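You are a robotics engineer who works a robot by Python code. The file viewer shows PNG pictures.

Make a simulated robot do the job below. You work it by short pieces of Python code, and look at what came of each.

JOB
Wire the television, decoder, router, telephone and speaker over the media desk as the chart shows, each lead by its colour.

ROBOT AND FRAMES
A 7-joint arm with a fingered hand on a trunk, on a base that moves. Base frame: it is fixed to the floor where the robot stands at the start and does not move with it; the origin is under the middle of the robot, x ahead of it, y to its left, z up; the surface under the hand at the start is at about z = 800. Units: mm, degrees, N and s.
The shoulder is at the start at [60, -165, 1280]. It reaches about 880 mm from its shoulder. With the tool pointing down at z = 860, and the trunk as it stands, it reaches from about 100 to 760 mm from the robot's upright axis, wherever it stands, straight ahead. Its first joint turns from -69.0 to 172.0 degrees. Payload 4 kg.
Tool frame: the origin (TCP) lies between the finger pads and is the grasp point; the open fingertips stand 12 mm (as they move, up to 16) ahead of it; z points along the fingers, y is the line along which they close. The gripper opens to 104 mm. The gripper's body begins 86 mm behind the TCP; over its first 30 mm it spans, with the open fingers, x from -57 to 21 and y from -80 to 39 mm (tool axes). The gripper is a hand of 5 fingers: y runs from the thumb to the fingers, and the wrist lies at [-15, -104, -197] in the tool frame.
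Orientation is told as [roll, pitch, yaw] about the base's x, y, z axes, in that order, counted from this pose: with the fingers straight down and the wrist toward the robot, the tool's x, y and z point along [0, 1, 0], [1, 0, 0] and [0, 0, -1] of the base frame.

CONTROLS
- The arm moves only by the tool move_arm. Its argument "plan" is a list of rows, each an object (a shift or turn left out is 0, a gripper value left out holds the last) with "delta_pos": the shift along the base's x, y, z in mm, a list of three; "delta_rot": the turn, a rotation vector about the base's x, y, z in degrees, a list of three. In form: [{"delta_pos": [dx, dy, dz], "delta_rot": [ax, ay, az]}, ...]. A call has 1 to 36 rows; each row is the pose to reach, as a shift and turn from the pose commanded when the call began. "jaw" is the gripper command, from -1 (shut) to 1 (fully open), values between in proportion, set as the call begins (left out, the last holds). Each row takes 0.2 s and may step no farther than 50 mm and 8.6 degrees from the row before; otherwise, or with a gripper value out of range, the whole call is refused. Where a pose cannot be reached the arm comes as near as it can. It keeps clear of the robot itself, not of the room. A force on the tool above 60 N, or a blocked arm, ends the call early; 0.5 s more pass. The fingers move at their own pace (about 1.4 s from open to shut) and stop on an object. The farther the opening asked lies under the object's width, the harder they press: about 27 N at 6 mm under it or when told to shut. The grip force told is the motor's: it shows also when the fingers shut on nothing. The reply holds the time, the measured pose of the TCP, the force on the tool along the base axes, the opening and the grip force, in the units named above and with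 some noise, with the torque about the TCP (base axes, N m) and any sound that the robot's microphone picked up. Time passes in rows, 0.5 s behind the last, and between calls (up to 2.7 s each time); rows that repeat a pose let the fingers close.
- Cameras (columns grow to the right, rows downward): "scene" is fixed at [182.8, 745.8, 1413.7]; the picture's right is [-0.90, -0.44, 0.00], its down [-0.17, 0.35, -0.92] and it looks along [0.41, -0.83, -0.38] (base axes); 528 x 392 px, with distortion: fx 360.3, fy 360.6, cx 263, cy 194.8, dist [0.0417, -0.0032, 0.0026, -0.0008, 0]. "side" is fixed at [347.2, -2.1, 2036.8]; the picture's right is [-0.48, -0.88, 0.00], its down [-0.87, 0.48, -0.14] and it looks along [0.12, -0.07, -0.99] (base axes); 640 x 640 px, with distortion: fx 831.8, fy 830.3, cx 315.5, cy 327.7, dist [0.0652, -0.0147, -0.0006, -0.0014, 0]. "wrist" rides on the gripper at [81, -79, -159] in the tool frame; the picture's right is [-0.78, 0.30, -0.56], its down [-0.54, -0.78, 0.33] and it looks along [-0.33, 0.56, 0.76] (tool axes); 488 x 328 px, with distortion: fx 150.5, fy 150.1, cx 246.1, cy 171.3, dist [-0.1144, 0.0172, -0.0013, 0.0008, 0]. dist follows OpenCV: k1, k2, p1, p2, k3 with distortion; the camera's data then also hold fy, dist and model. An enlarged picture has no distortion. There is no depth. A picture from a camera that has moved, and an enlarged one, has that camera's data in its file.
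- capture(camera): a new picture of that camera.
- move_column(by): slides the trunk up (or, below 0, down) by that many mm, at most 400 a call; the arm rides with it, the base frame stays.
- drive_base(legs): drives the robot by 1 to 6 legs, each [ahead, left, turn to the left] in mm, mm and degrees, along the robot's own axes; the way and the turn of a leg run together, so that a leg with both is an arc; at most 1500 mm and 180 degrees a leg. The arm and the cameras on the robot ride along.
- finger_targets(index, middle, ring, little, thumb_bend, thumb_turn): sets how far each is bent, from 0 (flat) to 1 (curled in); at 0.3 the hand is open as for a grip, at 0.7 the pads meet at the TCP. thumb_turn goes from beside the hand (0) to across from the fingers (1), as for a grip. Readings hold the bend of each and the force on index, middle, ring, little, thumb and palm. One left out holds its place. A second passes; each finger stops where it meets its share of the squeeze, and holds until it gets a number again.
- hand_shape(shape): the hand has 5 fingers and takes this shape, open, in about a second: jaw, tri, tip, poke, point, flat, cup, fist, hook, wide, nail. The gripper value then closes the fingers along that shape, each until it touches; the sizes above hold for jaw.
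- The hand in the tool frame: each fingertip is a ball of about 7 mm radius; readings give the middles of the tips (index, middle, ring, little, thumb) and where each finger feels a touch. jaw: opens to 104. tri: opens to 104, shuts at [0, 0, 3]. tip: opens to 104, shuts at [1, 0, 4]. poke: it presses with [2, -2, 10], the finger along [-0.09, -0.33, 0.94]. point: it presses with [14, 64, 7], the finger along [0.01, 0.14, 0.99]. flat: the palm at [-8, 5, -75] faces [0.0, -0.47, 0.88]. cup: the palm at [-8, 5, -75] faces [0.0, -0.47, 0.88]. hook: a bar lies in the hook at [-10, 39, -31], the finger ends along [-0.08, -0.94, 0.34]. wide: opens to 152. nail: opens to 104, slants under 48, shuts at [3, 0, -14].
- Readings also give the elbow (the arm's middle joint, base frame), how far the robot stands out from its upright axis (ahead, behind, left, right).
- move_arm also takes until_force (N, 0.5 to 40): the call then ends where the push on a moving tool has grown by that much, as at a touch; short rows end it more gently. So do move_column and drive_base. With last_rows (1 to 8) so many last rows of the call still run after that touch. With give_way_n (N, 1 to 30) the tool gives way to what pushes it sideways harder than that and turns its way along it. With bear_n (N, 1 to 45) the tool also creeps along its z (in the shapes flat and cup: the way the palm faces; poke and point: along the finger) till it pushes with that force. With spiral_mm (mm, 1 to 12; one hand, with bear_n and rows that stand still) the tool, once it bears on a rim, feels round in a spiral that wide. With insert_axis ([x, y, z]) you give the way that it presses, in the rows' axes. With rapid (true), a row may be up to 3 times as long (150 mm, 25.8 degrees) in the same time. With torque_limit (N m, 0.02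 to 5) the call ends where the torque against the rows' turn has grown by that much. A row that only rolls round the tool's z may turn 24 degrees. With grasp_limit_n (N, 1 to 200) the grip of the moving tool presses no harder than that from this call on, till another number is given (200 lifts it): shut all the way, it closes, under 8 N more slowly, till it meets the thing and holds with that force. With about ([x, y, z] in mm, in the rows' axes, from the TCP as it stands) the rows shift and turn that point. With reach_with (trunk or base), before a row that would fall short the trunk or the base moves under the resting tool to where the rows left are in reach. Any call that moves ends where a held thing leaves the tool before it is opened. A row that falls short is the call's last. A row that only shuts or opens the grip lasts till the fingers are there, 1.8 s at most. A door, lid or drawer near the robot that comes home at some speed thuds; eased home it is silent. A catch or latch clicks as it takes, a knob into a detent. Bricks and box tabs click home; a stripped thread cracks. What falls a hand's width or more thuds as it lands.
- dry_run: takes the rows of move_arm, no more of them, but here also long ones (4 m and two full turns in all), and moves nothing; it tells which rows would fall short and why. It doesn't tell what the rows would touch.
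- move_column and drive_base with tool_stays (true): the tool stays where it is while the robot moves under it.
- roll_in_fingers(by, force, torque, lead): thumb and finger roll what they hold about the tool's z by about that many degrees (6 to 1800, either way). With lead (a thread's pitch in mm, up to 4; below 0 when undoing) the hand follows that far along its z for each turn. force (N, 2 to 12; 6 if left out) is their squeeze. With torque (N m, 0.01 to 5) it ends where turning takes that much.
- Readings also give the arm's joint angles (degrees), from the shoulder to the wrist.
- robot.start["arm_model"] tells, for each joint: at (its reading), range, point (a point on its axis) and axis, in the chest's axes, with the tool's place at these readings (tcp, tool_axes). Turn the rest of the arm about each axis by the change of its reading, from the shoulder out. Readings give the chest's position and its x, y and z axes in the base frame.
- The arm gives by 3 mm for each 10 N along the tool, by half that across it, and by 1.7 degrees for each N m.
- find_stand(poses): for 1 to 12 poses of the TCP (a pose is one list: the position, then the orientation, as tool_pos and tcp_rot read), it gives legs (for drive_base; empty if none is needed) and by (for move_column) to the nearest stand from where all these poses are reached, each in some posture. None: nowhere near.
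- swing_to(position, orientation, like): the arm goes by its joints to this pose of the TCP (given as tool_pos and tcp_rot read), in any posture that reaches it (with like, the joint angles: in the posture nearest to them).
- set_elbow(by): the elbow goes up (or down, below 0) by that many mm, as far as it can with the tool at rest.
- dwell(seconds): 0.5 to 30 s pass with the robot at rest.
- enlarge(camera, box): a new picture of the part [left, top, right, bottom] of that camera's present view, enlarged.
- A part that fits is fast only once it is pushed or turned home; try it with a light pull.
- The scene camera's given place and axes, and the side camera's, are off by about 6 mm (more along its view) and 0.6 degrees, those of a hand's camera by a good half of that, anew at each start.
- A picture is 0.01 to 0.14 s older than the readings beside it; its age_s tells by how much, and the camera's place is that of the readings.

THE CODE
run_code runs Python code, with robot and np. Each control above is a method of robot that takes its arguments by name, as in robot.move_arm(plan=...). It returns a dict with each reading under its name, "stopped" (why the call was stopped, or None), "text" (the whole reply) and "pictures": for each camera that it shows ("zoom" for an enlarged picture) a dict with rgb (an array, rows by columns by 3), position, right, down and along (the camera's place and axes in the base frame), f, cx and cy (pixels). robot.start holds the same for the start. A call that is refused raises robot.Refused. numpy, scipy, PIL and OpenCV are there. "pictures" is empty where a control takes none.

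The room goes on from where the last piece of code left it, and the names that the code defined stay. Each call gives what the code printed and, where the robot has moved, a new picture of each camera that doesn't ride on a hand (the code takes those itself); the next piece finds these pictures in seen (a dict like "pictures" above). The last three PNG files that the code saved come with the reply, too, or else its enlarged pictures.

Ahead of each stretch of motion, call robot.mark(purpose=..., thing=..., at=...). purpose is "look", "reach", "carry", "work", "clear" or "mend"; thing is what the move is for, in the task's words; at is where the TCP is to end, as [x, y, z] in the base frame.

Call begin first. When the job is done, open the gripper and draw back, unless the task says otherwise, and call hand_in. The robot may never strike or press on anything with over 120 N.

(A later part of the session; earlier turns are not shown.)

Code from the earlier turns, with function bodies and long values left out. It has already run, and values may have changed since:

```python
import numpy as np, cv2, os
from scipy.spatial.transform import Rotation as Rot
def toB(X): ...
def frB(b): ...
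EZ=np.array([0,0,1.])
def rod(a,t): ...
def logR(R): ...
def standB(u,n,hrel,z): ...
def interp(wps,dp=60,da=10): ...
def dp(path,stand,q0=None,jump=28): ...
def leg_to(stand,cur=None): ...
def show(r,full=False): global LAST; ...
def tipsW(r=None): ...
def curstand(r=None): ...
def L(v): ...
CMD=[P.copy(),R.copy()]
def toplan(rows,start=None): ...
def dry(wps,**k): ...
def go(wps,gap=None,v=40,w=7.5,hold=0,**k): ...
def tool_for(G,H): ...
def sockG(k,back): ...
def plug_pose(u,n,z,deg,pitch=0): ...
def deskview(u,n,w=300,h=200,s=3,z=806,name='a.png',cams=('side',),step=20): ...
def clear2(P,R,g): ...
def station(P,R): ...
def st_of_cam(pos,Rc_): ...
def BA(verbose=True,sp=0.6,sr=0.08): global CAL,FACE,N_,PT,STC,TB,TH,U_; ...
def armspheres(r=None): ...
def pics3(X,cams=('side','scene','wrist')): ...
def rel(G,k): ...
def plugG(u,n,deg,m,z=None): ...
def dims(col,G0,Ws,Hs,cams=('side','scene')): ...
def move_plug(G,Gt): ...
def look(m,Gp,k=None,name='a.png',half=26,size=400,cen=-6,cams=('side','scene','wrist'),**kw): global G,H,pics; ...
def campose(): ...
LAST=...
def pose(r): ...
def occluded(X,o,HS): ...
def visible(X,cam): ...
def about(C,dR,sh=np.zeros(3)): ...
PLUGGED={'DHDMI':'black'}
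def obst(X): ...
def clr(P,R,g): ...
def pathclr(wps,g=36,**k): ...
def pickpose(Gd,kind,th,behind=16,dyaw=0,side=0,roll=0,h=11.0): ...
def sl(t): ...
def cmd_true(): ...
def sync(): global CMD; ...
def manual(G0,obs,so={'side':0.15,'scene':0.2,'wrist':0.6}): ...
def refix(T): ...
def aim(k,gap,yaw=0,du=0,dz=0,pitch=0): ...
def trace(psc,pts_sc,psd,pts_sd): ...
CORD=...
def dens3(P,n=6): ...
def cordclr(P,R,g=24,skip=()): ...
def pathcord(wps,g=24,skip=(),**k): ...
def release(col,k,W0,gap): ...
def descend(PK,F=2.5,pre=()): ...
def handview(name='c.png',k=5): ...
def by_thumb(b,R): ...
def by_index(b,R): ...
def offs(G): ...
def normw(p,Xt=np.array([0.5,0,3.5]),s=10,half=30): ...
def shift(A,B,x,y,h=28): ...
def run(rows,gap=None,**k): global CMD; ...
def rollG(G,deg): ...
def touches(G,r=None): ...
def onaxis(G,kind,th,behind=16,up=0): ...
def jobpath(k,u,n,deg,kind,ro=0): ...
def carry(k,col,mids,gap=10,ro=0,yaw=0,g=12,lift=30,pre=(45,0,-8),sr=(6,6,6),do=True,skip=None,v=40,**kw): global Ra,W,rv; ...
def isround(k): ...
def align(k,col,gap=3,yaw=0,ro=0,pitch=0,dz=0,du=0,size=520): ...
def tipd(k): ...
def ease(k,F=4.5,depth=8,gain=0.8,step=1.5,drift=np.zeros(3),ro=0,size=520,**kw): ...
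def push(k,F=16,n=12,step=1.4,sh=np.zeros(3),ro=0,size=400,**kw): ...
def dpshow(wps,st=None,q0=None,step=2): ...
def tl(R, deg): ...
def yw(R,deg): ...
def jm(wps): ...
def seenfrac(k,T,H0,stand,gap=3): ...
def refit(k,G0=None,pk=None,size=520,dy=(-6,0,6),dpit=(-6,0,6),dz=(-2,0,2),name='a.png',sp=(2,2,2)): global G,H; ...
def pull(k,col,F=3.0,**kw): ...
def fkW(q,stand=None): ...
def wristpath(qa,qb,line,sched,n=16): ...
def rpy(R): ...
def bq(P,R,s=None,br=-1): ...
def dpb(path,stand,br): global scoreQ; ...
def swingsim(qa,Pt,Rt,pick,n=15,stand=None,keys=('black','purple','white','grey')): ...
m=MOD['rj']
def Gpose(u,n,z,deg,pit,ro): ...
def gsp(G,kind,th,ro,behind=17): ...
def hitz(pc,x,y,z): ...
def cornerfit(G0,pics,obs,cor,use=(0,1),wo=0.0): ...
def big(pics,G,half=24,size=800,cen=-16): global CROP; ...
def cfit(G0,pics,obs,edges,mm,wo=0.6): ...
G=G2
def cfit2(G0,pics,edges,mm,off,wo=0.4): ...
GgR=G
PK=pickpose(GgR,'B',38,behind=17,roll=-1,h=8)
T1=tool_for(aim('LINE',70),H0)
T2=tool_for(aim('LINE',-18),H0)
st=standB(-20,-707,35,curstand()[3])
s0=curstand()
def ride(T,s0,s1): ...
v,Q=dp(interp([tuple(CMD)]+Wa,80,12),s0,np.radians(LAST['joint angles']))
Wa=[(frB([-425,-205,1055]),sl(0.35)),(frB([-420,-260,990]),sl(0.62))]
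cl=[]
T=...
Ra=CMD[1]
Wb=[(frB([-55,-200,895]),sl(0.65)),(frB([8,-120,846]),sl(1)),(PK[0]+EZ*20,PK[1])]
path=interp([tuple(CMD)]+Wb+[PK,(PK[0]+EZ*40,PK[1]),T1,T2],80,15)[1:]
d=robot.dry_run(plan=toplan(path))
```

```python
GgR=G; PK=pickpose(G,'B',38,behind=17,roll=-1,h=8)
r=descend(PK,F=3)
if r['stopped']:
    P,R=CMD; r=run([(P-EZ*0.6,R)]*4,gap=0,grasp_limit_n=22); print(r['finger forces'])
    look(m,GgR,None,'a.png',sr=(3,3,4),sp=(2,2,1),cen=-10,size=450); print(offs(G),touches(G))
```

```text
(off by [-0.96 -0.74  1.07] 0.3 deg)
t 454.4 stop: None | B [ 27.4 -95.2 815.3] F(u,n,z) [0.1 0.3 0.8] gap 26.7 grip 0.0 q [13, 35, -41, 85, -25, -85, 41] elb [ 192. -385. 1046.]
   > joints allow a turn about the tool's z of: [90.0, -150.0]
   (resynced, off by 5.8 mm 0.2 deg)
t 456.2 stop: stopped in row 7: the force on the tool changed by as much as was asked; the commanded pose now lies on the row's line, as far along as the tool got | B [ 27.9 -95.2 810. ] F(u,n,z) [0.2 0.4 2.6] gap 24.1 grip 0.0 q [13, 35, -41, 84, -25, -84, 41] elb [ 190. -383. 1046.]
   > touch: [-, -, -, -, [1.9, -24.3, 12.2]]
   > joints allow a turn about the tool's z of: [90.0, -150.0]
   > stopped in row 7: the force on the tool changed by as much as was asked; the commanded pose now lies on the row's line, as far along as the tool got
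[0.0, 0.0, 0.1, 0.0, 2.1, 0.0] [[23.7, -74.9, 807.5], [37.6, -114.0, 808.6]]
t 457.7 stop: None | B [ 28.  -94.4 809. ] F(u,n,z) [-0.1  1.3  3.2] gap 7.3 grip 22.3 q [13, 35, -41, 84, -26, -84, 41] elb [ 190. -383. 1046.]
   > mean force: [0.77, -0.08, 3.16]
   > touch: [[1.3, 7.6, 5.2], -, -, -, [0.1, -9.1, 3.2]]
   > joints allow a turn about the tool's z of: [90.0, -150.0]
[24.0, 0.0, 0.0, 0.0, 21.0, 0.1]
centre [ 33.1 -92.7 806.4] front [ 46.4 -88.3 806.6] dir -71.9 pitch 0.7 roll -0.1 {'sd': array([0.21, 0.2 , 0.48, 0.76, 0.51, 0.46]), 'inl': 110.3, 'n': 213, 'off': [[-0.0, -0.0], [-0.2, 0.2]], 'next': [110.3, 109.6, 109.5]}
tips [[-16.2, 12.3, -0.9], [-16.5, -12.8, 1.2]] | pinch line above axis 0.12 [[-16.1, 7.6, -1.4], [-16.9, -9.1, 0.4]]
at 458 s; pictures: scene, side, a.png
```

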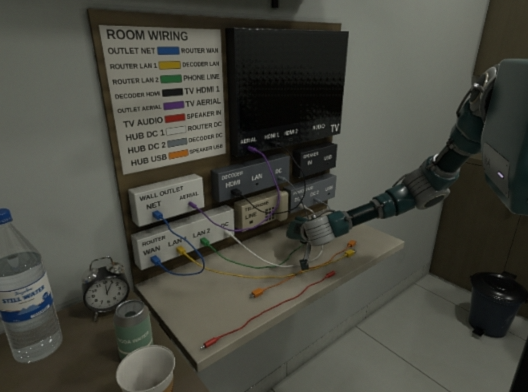

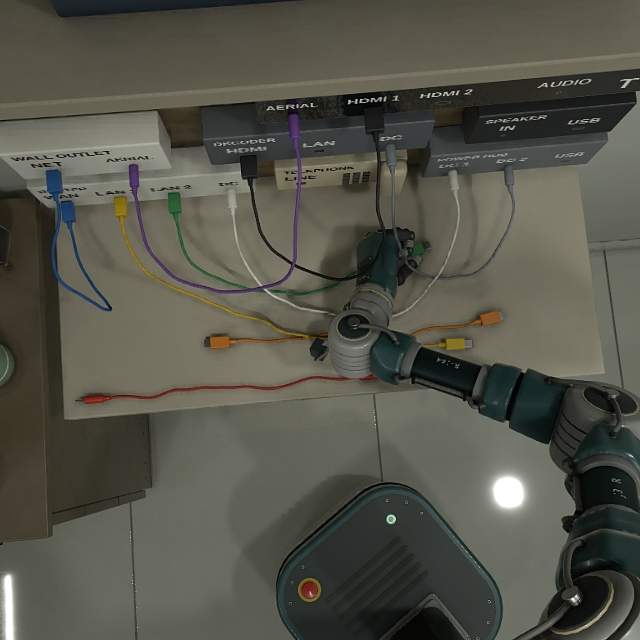

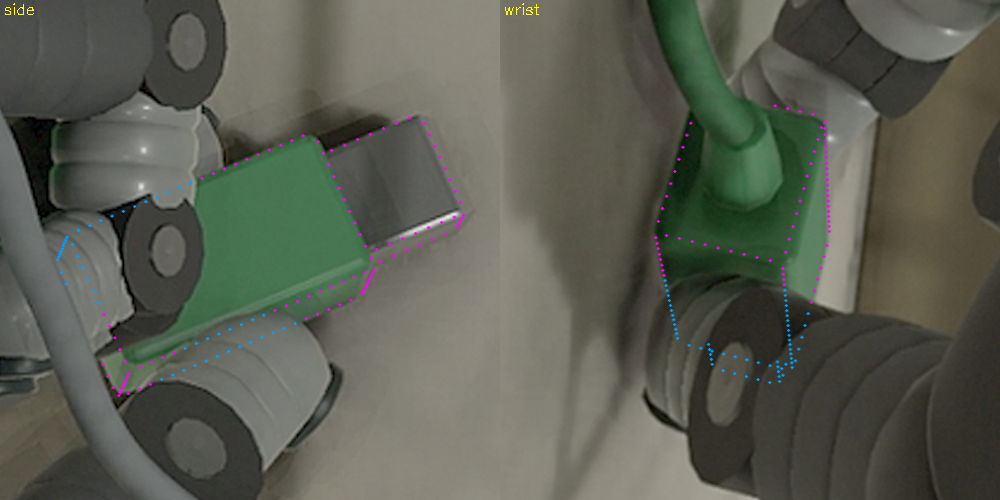

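```python
carry('LINE','green',[((-45,-112,845),0.3),((-118,-125,868),0.8)],lift=22,do=False,v=30)
```

```text
turn 72 [42.4, 47.3, 64.1, 78.9, 89.4, 95.0, 99.9, 103.8, 97.4, 80.0, 55.8, 36.2, 27.7]
{'black': [35, 32, 33, 23, 16, 11, 11, 13, 11, -7, -26, -39, -38], 'purple': [93, 93, 93, 90, 82, 72, 63, 55, 46, 39, 41, 48, 52], 'blue': [228, 223, 220, 222, 230, 221, 210, 200, 194, 197, 207, 216, 220], 'grey': [27, 36, 54, 67, 76, 84, 87, 88, 84, 64, 41, 29, 24], 'white': [20, 40, 54, 58, 60, 58, 52, 46, 44, 48, 54, 58, 59], 'yellow': [26, 41, 57, 72, 82, 83, 85, 86, 93, 96, 92, 94, 96]}
margin 37.6 [ 29.  56. -60.  92.  -6. -23.  11.]
13 rows: every row is in reach
at 458 s; pictures: scene, side
```

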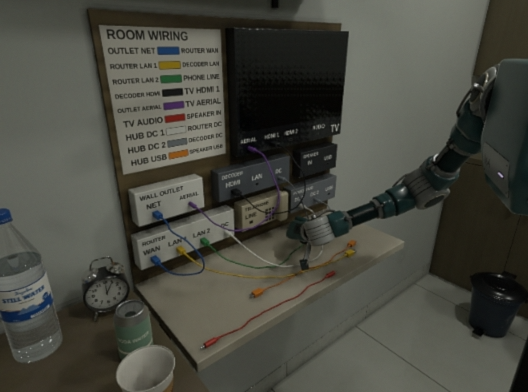

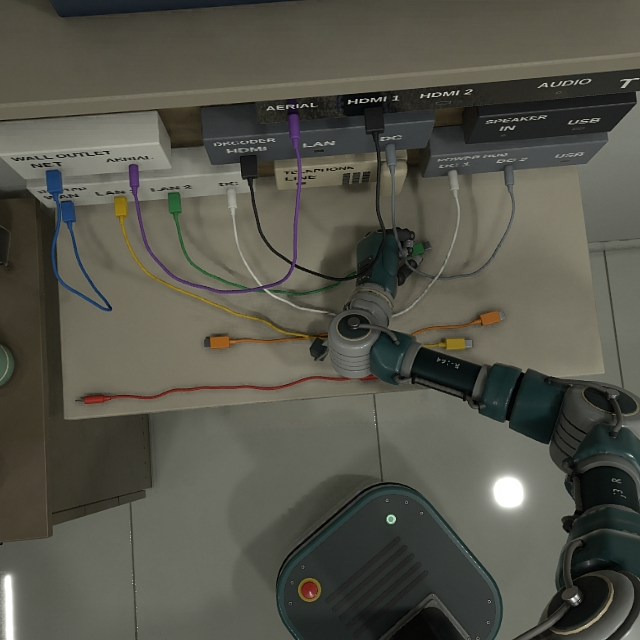

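```python
carry('LINE','green',[((-45,-112,845),0.3),((-118,-125,868),0.8)],lift=22,v=24,gap=11)
```

```text
turn 72 [42.9, 44.3, 55.7, 71.6, 81.7, 91.1, 95.4, 100.3, 103.8, 98.6, 85.8, 70.5, 49.9, 35.1, 28.7]
{'black': [38, 32, 32, 29, 21, 15, 11, 11, 13, 12, 0, -17, -32, -40, -38], 'purple': [94, 92, 94, 92, 88, 80, 71, 63, 55, 47, 41, 38, 42, 48, 51], 'blue': [229, 223, 221, 220, 222, 230, 220, 209, 200, 194, 195, 201, 209, 216, 220], 'grey': [28, 34, 45, 60, 70, 78, 84, 87, 88, 85, 71, 52, 37, 28, 25], 'white': [17, 33, 48, 57, 59, 60, 57, 52, 46, 44, 47, 51, 55, 58, 59], 'yellow': [22, 36, 49, 63, 75, 82, 83, 85, 86, 92, 99, 93, 92, 95, 96]}
margin 37.6 [ 29.  56. -59.  92.  -6. -23.  11.]
15 rows: every row is in reach
   (off by [ 0.24  1.29 -0.33] 0.4 deg)
t 461.1 stop: None | B [-128.5  -40.8  892.2] F(u,n,z) [-0.5 -0.  -0.3] gap 10.3 grip 9.6 q [29, 56, -59, 93, -7, -23, 12] elb [ 248. -310. 1149.]
   > touch: [[1.5, 7.4, 3.5], -, -, -, [0.4, -9.4, 3.0]]
   > joints allow a turn about the tool's z of: [140.0, -230.0]
[9.7, 0.0, 0.0, 0.1, 9.8, 0.0]
tip du 2.09 dn -10.53 dz -1.72 | yaw -0.9 pitch 0.7 roll -0.2 {'sd': array([0.26, 0.2 , 0.44, 0.94, 0.56, 0.84]), 'inl': 75.5, 'n': 189, 'off': [[0.0, 0.0], [-0.0, -0.0], [-0.2, -0.0]], 'next': [73.5, 70.8, 61.6]}
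tips [[-15.6, 13.8, 0.9], [-16.0, -12.5, 2.3]] | pinch line above axis 1.65 [[-16.9, 8.8, 1.3], [-16.3, -8.0, 1.9]]
at 461 s; pictures: scene, side, a.png
```

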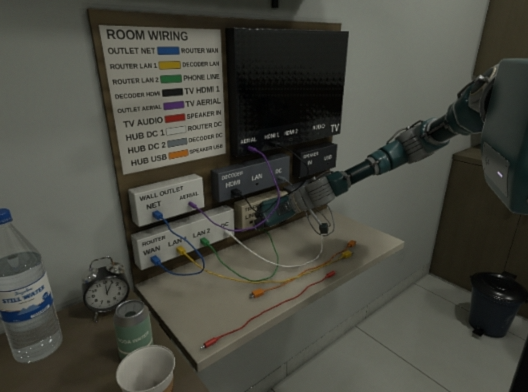

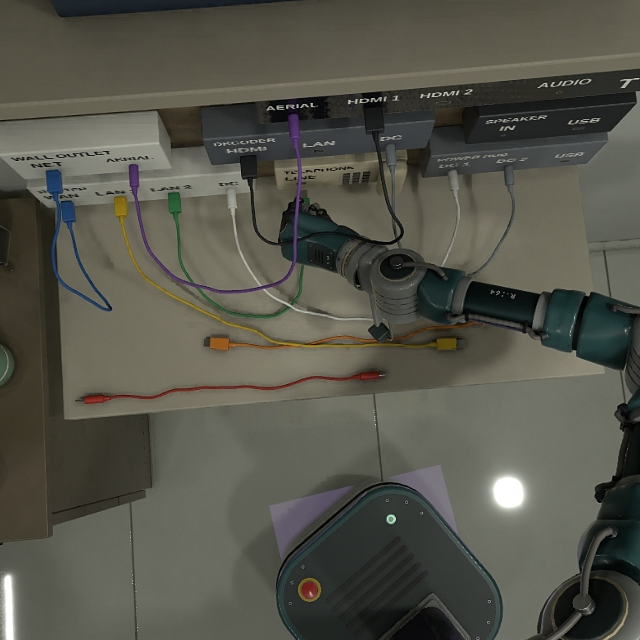

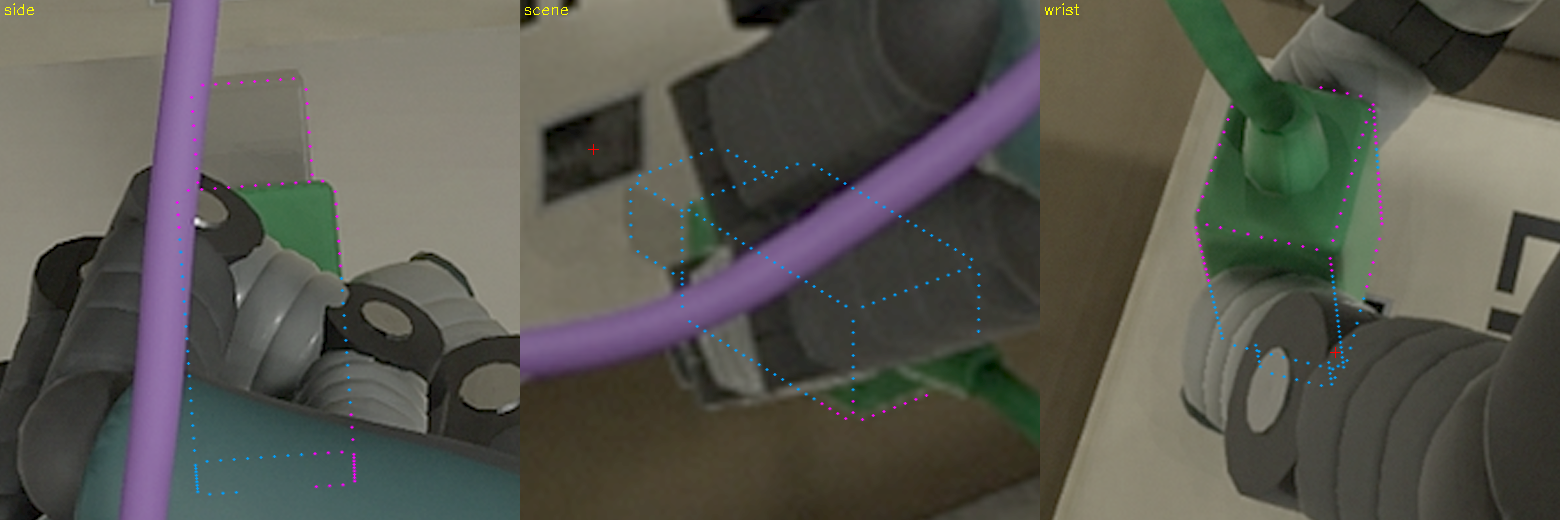

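```python
align('LINE','green',3.2,size=560)
```

```text
t 462.1 stop: None | B [-129.9  -34.4  893.9] F(u,n,z) [-0.1 -0.6 -0.4] gap 10.3 grip 10.3 q [31, 56, -61, 92, -4, -22, 10] elb [ 245. -308. 1157.]
   > touch: [[1.1, 7.0, 3.8], -, -, -, [-0.1, -9.0, 3.2]]
   > joints allow a turn about the tool's z of: [120.0, -220.0]
tip du 0.02 dn -5.05 dz 1.22 | yaw 0.4 pitch -0.0 roll -0.8 {'sd': array([0.25, 0.21, 0.4 , 0.96, 0.59, 0.73]), 'inl': 75.4, 'n': 174, 'off': [[-0.0, 0.0], [0.0, -0.0], [0.2, 0.0]], 'next': [75.3, 75.1, 71.5]}
tips [[-14.7, 13.8, -0.6], [-15.3, -12.5, 0.7]] | pinch line above axis 0.08 [[-15.5, 8.5, -0.1], [-15.1, -7.6, 0.6]]
at 462 s; pictures: scene, side, a.png
```

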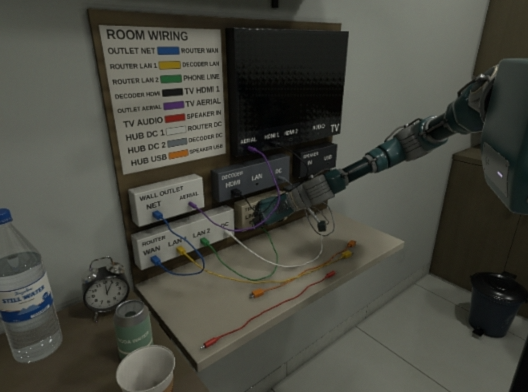

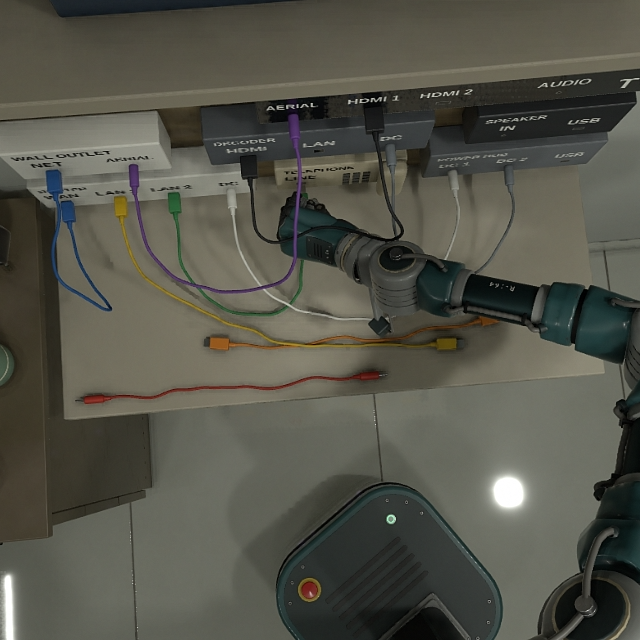

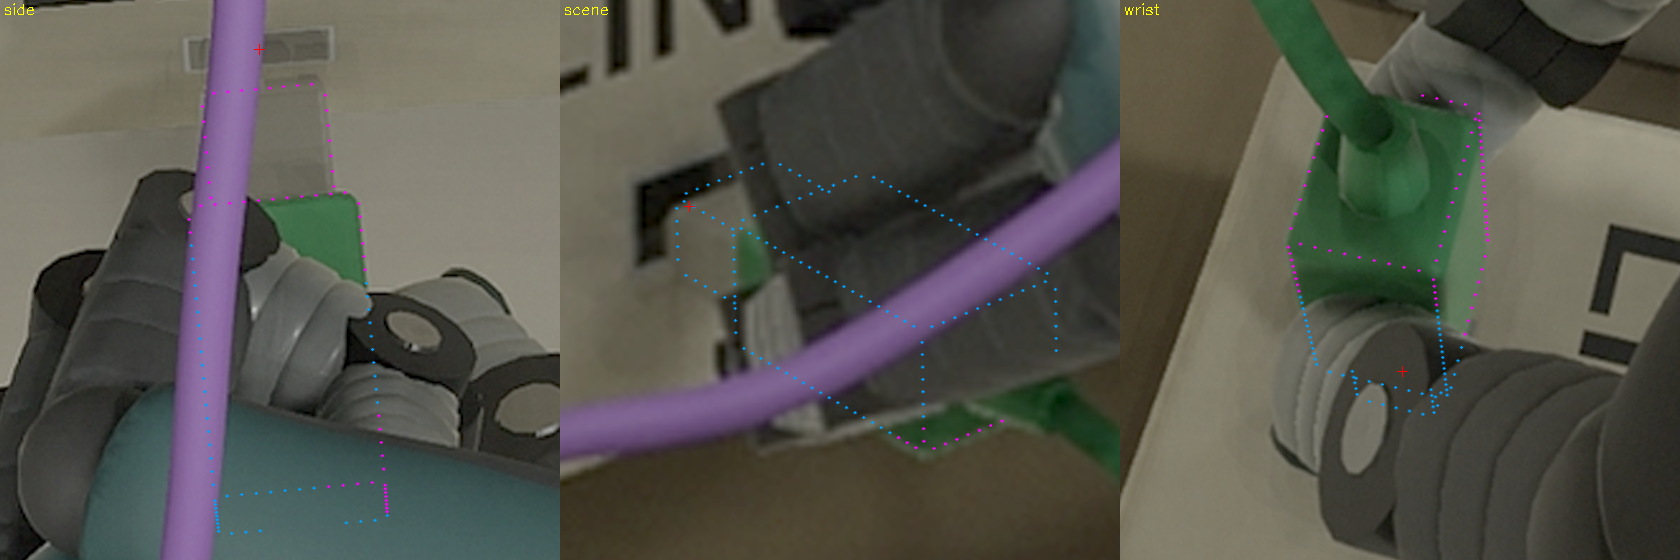

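```python
ease('LINE',F=4.5,depth=8,gain=0.6,size=560,jaw=-1,grasp_limit_n=22)
```

```text
(resynced, off by 1.9 mm 0.3 deg)
t 464.9 stop: stopped in row 9: the force on the tool changed by as much as was asked; the commanded pose now lies on the row's line, as far along as the tool got | B [-129.1  -22.7  894. ] F(u,n,z) [-0.2 -0.8 -0.7] gap 8.5 grip 22.1 q [33, 56, -62, 89, -2, -20, 9] elb [ 242. -302. 1156.]
   > touch: [[0.8, 8.4, 4.0], -, -, -, [0.6, -7.9, 3.1]]
   > joints allow a turn about the tool's z of: [60.0, -220.0]
   > stopped in row 9: the force on the tool changed by as much as was asked; the commanded pose now lies on the row's line, as far along as the tool got
[20.4, 0.0, 0.0, 0.0, 20.3, 0.1]
tip du 1.05 dn 6.14 dz -0.08 | yaw -2.0 pitch 0.6 roll 0.6 {'sd': array([0.26, 0.23, 0.4 , 1.02, 0.56, 0.82]), 'inl': 62.7, 'n': 145, 'off': [[-0.0, 0.0], [-0.0, -0.0], [-0.3, -0.1]], 'next': [56.7, 55.2, 43.8]}
tips [[-14.7, 12.9, 0.7], [-14.1, -13.0, 1.1]] | pinch line above axis 0.93 [[-15.0, 9.0, 1.5], [-14.8, -7.3, 2.0]]
at 465 s; pictures: scene, side, a.png
```

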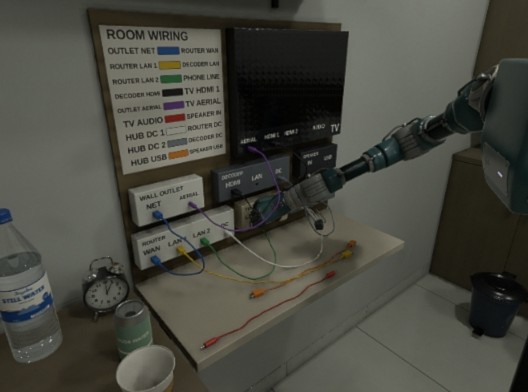

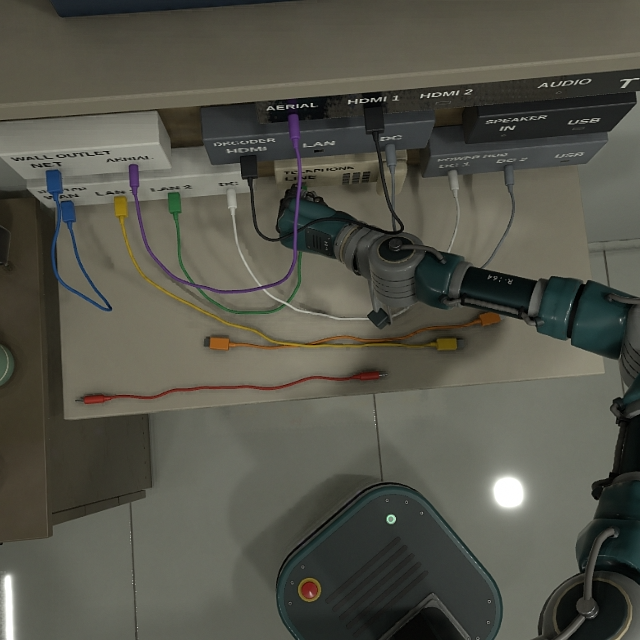

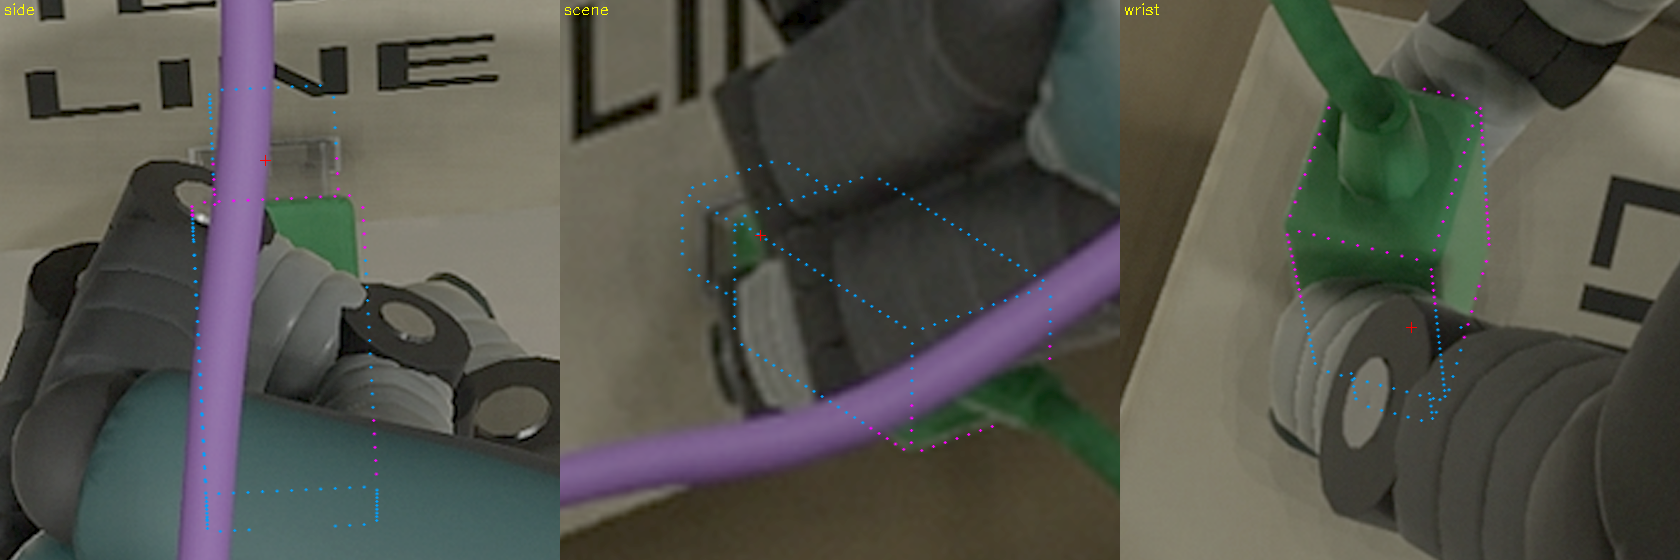

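```python
ok=push('LINE',F=16,n=12,step=1.4,grasp_limit_n=26,size=450)
if ok:
    r=pull('LINE','green')
    look(m,aim('LINE',-m['l']+0.2),'LINE','b.png',sr=(3,3,3),sp=(2.5,0.8,0.8),size=450)
```

```text
(off by [ 0.23 -9.59  0.83] 0.5 deg)
t 467.8 stop: None | B [-130.1  -15.5  894.7] F(u,n,z) [  2.3 -16.3   1.4] gap 8.6 grip 26.3 q [36, 56, -64, 87, 0, -18, 8] elb [ 235. -298. 1158.]
   > touch: [[1.3, 7.0, 4.1], -, -, -, [1.8, -9.1, 3.1]]
   > joints allow a turn about the tool's z of: [70.0, -40.0]
   > heard: snap
[26.6, 0.0, 0.0, 0.0, 29.3, 0.1]
tip du -0.17 dn 11.58 dz 0.15 | yaw -0.2 pitch 0.7 roll 1.4 {'sd': array([0.3 , 0.37, 0.35, 1.08, 0.57, 1.06]), 'inl': 61.2, 'n': 124, 'off': [[-0.0, -0.0], [0.0, -0.0], [-0.1, -0.0]], 'next': [60.5, 60.5, 60.3]}
tips [[-12.6, 13.5, 1.0], [-14.2, -12.1, 1.9]] | pinch line above axis 1.50 [[-13.2, 8.2, 1.4], [-13.9, -7.9, 1.6]]
   (off by [ 0.8   2.57 -0.47] 0.2 deg)
t 469.5 stop: None | B [-129.5  -18.5  893.4] F(u,n,z) [-0.6  4.2 -3.8] gap 7.9 grip 25.9 q [33, 56, -62, 89, -2, -20, 9] elb [ 240. -300. 1155.]
   > touch: [[1.1, 7.3, 4.4], -, -, -, [-1.1, -8.7, 3.2]]
   > joints allow a turn about the tool's z of: [60.0, -220.0]
tip du -0.08 dn 10.66 dz 0.52 | yaw 0.6 pitch -0.5 roll -1.7 {'sd': array([0.43, 0.2 , 0.39, 0.86, 0.54, 1.1 ]), 'inl': 67.2, 'n': 146, 'off': [[0.0, 0.0], [-0.0, -0.0], [0.2, 0.0]], 'next': [66.3, 63.2, 59.8]}
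at 470 s; pictures: scene, side, a.png, b.png
```

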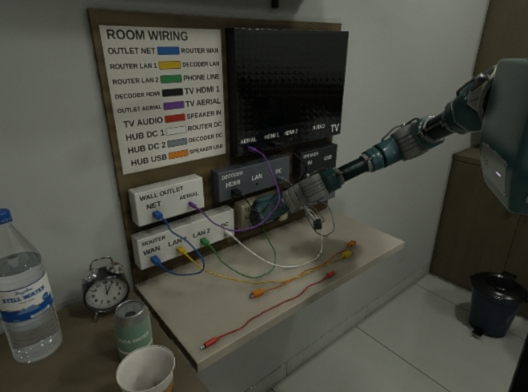

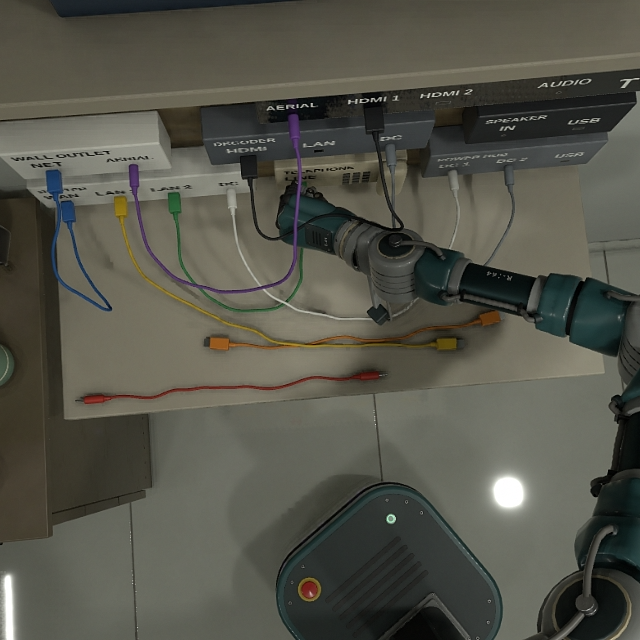

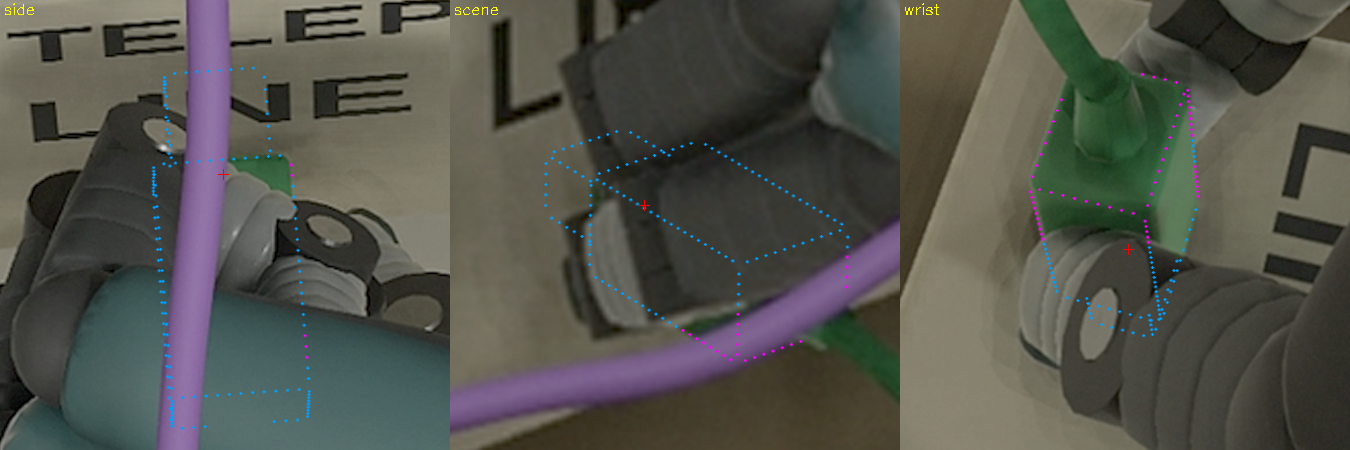

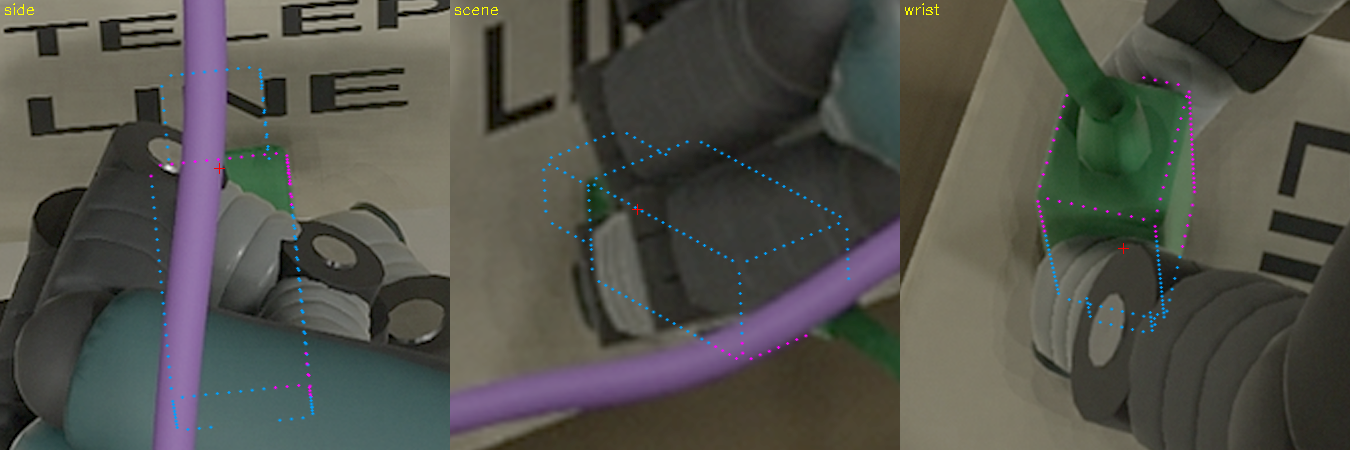

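```python
PLUGGED['LINE']='green'
P,R=CMD
W0=[(P+EZ*7-N_*10,R),(P+EZ*9-N_*50,R),(P+EZ*4-N_*125+U_*8,yw(R,-6))]
print(pathclr(W0,g=26,v=14)); print(pathcord(W0,g=26,v=14,skip=('green','blue'))); dry(W0,v=14)
r=release('green','LINE',W0,26)
deskview(-60,-150,560,320,2,name='a.png',cams=('side','scene'),step=50)
```

```text
[0.1, 0.1, 0.6, 9.8, 21.1, 33.1, 45.5, 58.2, 71.0, 80.0, 83.9]
{'black': [-30, -38, -37, -34, -22, -9, -7, -5, 4, 10, 12], 'purple': [53, 48, 39, 30, 25, 23, 23, 21, 24, 27, 29], 'grey': [18, 25, 32, 39, 46, 54, 63, 73, 85, 93, 96], 'white': [59, 60, 59, 59, 59, 58, 58, 58, 59, 58, 57], 'yellow': [105, 107, 107, 108, 111, 114, 118, 117, 110, 105, 103]}
11 rows: every row is in reach
t 474.2 stop: None | B [-122.2 -146.9  898.5] F(u,n,z) [ 0.3  0.7 -0.3] gap 28.5 grip 0.0 q [15, 56, -54, 112, -19, -43, 18] elb [ 272. -349. 1130.]
   > joints allow a turn about the tool's z of: [180.0, -240.0]
at 475 s; pictures: scene, side, a.png
```

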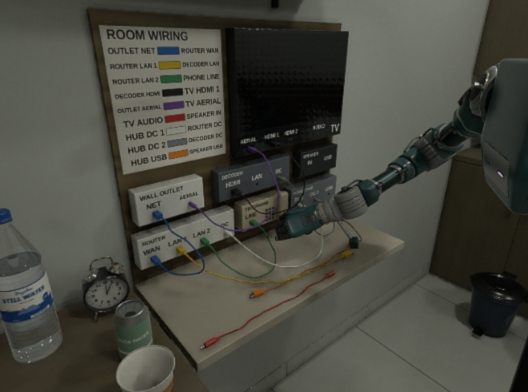

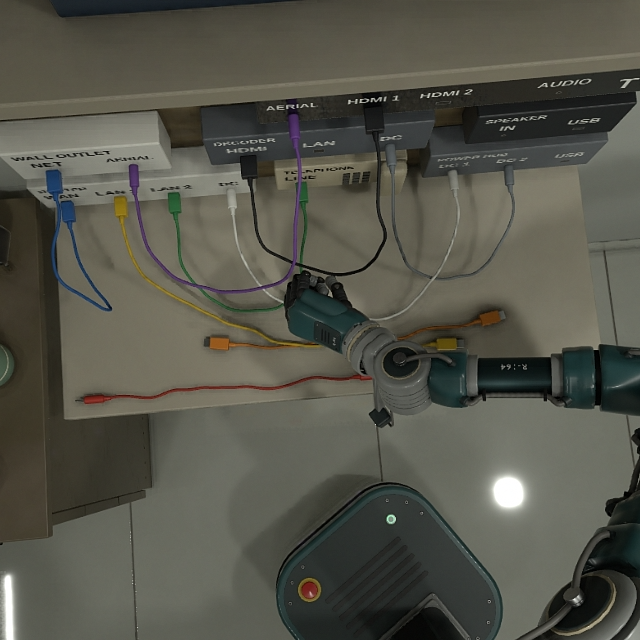

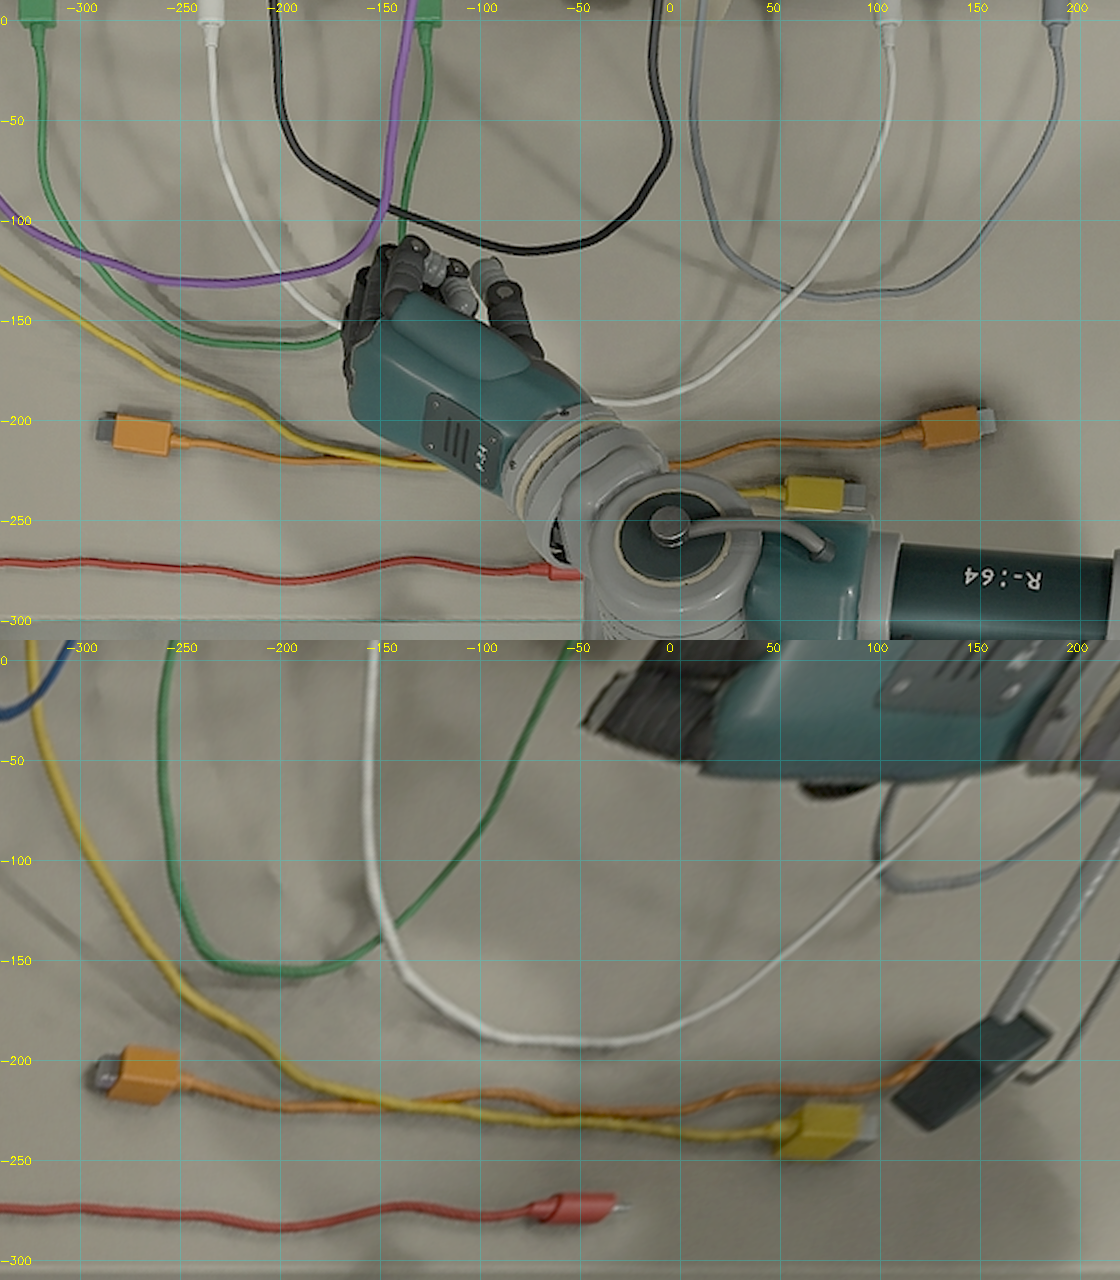

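```python
CORD['green']=np.array([[-309,-40,889],[-305,-90,865],[-285,-140,830],[-240,-165,812],[-185,-165,815],[-145,-135,835],[-132,-85,870],[-129,-40,889]])
look(m,plugG(67,-237,-92,m),None,'a.png',cams=('side','scene'),desk=True,sr=(1,1,5),sp=(3,3,0.5),cen=-10); GyR=G
PK=pickpose(GyR,'B',38,behind=17.5,roll=-1,h=8,side=-2)
Ra=CMD[1]; rv=logR(PK[1]@Ra.T); print(np.degrees(rv),toB(PK[0]),clr(*PK,25),toB(PK[0]+np.array(LAST['fingertips'])[[0,4]]@PK[1].T).round(1).tolist())
Wb=[(frB([-70,-205,895]),sl(0.35)),(frB([40,-238,858]),sl(0.92)),(PK[0]+EZ*20,PK[1])]
print(pathclr(Wb,g=26)); print({k:min(v) for k,v in pathcord(Wb,g=26).items()})
H0=(PK[1].T@(GyR[0]-PK[0]),PK[1].T@GyR[1]); T2=tool_for(aim('DLAN',-18),H0); T1=tool_for(aim('DLAN',60,dz=5),H0)
rv2=logR(T2[1]@PK[1].T); s2_=lambda t: Rot.from_rotvec(rv2*t).as_matrix()@PK[1]
Wc=[(PK[0]+EZ*35,PK[1]),(frB([-10,-245,920]),s2_(0.3)),(frB([-90,-205,1022]),s2_(0.75)),T1,T2]
s0=curstand()
for z in (s0[3],1400):
    s=(s0[0],s0[1],s0[2],z); v,Q=dp(interp([tuple(CMD)]+Wb+[PK]+Wc,80,12),s); print(z,v,None if Q is None else Q[::3].round().astype(int).tolist())
d=robot.dry_run(plan=toplan(interp([tuple(CMD)]+Wb+[PK]+Wc,80,15)[1:])); print(d['text'].split('\n')[0])
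print(pathcord(Wc,g=12,start=PK,skip=('yellow','blue','green')))
```

```text
centre [  66.4 -237.2  806.7] front [  80.4 -238.1  806.5] dir -93.4 pitch -0.5 roll 0.2 {'sd': array([0.18, 0.16, 0.26, 0.5 , 0.45, 0.3 ]), 'inl': 198.4, 'n': 365, 'off': [[0.1, 0.1], [-0.2, -0.0]], 'next': [197.9, 197.9, 197.8]}
[ -1.42   0.49 -88.3 ] [  60.15 -238.92  810.73] (159.4, 3, 5.8) [[63.7, -219.5, 808.2], [61.8, -259.9, 808.6]]
[90.1, 101.0, 112.6, 125.7, 137.9, 146.1, 152.6, 158.7, 165.3, 167.7, 164.8, 160.0, 155.9, 155.0]
{'black': 15, 'purple': 35, 'blue': 201, 'grey': 37, 'white': 10, 'green': 43, 'yellow': 19}
1323.2 7.1374070630281325 [[7, 52, -43, 111, -16, -40, 10], [-9, 30, -29, 118, -36, -69, 10], [-10, 18, -24, 111, -48, -87, 20], [-6, 16, -19, 99, -47, -101, 35], [-7, 19, -23, 108, -47, -102, 28], [-5, 29, -33, 125, -41, -95, 13], [-3, 38, -25, 137, -17, -77, -8], [21, 60, -32, 103, 31, -33, -30]]
1400 17.43377168993562 [[19, 52, -66, 98, -34, -38, 36], [-3, 34, -43, 104, -40, -67, 28], [-7, 21, -31, 97, -47, -84, 35], [-3, 16, -24, 83, -44, -95, 48], [-7, 16, -24, 94, -48, -94, 39], [-12, 21, -28, 113, -48, -81, 18], [-10, 33, -25, 127, -26, -64, -4], [19, 56, -38, 95, 20, -23, -23]]
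every row is in reach
{'black': [104, 90, 79, 76, 75, 67, 57, 53, 46, 41, 36, 18, 8, 12, -8, -26, -33], 'purple': [151, 151, 150, 135, 119, 107, 97, 86, 71, 59, 46, 21, 2, 0, 2, 7, 11], 'grey': [37, 39, 47, 60, 68, 76, 83, 91, 99, 107, 107, 93, 78, 63, 54, 51, 51], 'white': [11, 29, 45, 61, 82, 101, 121, 141, 158, 174, 183, 182, 174, 167, 161, 158, 158]}
at 475 s; pictures: scene, side, a.png
```

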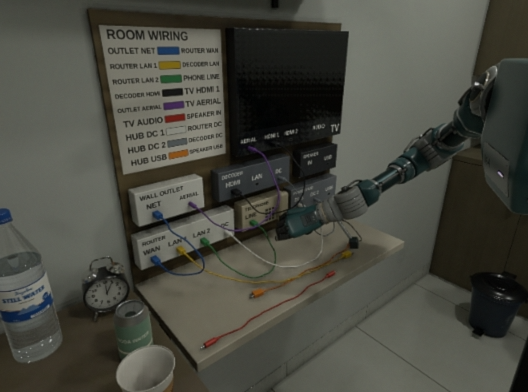

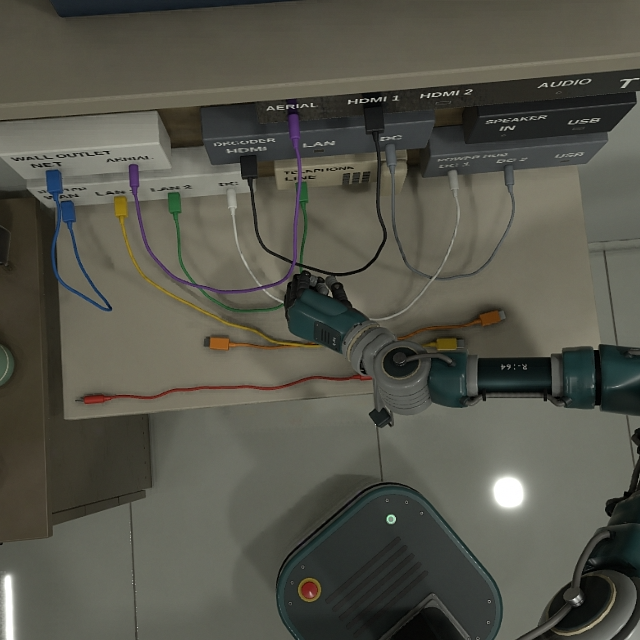

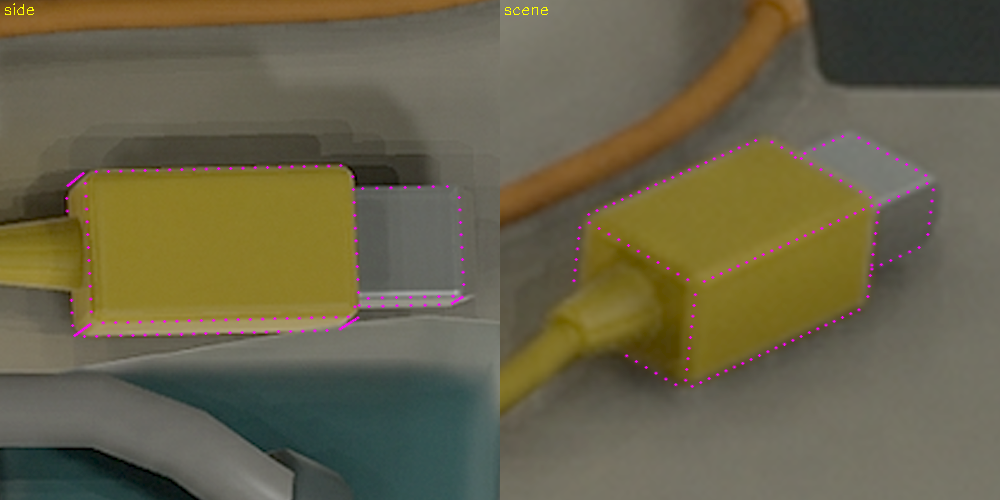

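```python
robot.mark(purpose='reach',thing='yellow plug (right end)',at=L(PK[0]))
r=go(Wb,gap=24)
look(m,GyR,None,'a.png',desk=True,sr=(1,1,3),sp=(2,2,0.5),cen=-10,size=450); print(offs(G)); print(toB(tipsW()[[0,4]]).round(1))
```

```text
(off by [ 1.97  0.43 -0.83] 0.6 deg)
t 478.2 stop: None | B [  62.1 -238.5  829.9] F(u,n,z) [-1.1  0.2 -0.5] gap 23.5 grip 0.1 q [-4, 23, -26, 100, -39, -107, 41] elb [ 190. -491. 1005.]
   > joints allow a turn about the tool's z of: [90.0, -250.0]
centre [  66.3 -237.4  807.1] front [  80.3 -238.1  806.9] dir -92.8 pitch -0.6 roll 0.6 {'sd': array([0.2 , 0.17, 0.36, 0.49, 0.31, 0.3 ]), 'inl': 180.7, 'n': 319, 'off': [[-0.0, 0.0], [0.5, -0.0]], 'next': [178.5, 178.4, 178.4]}
tips [[-14.9, 17.9, 20.6], [-15.7, -21.4, 20.8]] | pinch line above axis 20.68
[[  66.5 -219.7  827.9]
 [  63.8 -258.9  827.7]]
at 478 s; pictures: scene, side, a.png
```

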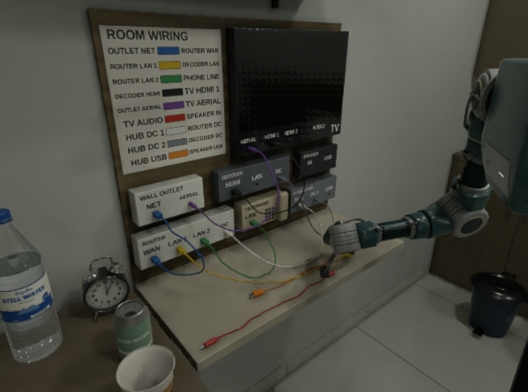

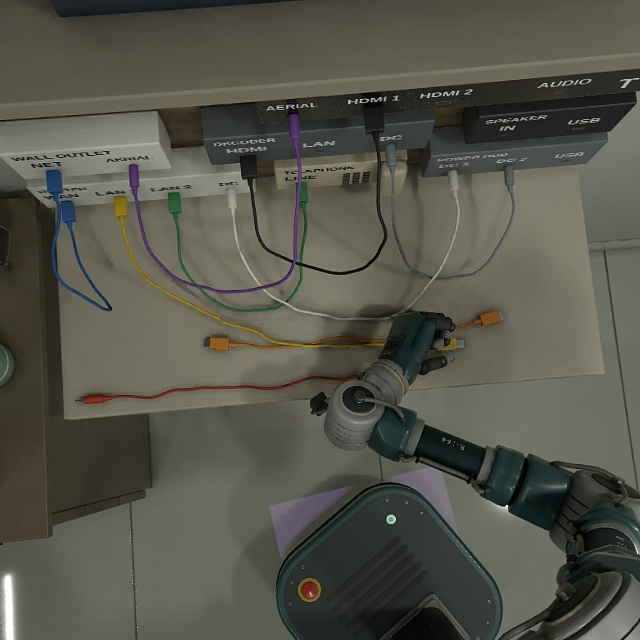

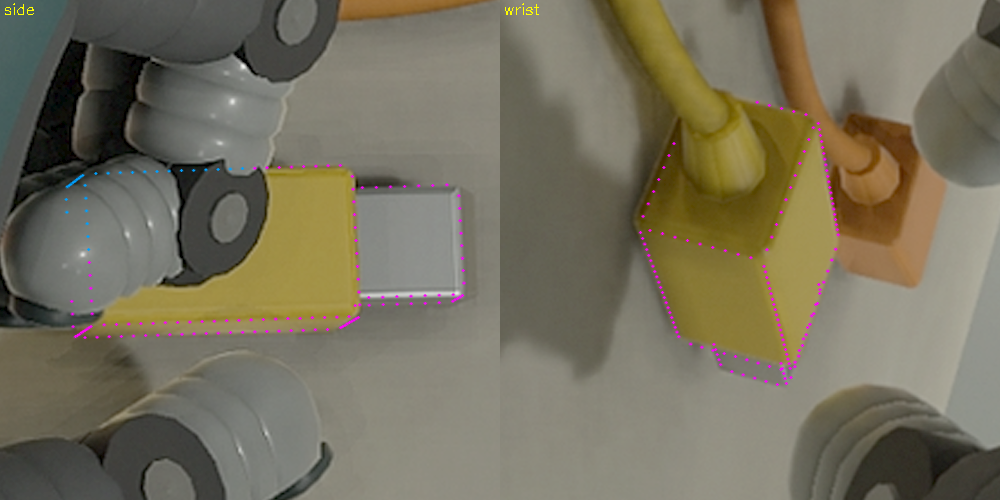

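```python
PK=pickpose(GyR,'B',38,behind=18,roll=-1,h=8,side=-1.7)
r=descend(PK,F=3)
if r['stopped'] and toB(tipsW()[[0,4]])[:,2].max()<811:
    P,R=CMD; r=run([(P-EZ*0.6,R)]*4,gap=0,grasp_limit_n=22); print(r['finger forces'])
look(m,GyR,None,'a.png',sr=(3,3,4),sp=(2,2,1),cen=-10,size=450); print(offs(G),touches(G))
```

```text
(off by [ 0.11  0.93 -2.33] 0.5 deg)
t 479.1 stop: None | B [  58.9 -238.1  811.9] F(u,n,z) [-0.1  0.2  1. ] gap 23.5 grip 0.1 q [-4, 20, -24, 96, -42, -103, 41] elb [ 179. -502.  996.]
   > joints allow a turn about the tool's z of: [130.0, -250.0]
   (resynced, off by 6.2 mm 0.5 deg)
t 481.0 stop: stopped in row 7: the force on the tool changed by as much as was asked; the commanded pose now lies on the row's line, as far along as the tool got | B [  58.5 -237.8  810.3] F(u,n,z) [-0.3  0.6  0.8] gap 21.1 grip 0.1 q [-4, 19, -24, 96, -42, -103, 41] elb [ 175. -500.  999.]
   > touch: [-, -, -, -, [3.5, -23.6, 13.0]]
   > joints allow a turn about the tool's z of: [130.0, -250.0]
   > stopped in row 7: the force on the tool changed by as much as was asked; the commanded pose now lies on the row's line, as far along as the tool got
[0.0, 0.1, 0.0, 0.1, 2.2, 0.0] [[62.9, -219.0, 808.3], [61.5, -257.2, 807.7]]
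   (off by [-0.43  0.91  1.  ] 0.4 deg)
t 482.5 stop: None | B [  58.3 -238.1  810.7] F(u,n,z) [0.7 0.1 4.9] gap 7.2 grip 21.6 q [-4, 19, -24, 96, -43, -103, 41] elb [ 175. -500.  999.]
   > mean force: [0.88, -1.18, 5.15]
   > touch: [[0.8, 9.5, 6.2], -, -, -, [-1.6, -7.4, 3.0]]
   > joints allow a turn about the tool's z of: [130.0, -250.0]
[26.5, 0.2, 0.1, 0.0, 21.1, 0.1]
centre [  65.4 -237.3  808.8] front [  79.4 -238.3  808.5] dir -93.8 pitch -0.9 roll -1.3 {'sd': array([0.2 , 0.19, 0.48, 0.78, 0.5 , 0.55]), 'inl': 109.0, 'n': 217, 'off': [[-0.0, 0.0], [0.6, -0.1]], 'next': [106.9, 106.5, 106.1]}
tips [[-18.1, 12.6, -1.6], [-17.4, -12.9, 0.2]] | pinch line above axis -0.68 [[-16.7, 8.5, -2.2], [-17.6, -8.6, 0.9]]
at 482 s; pictures: scene, side, a.png
```

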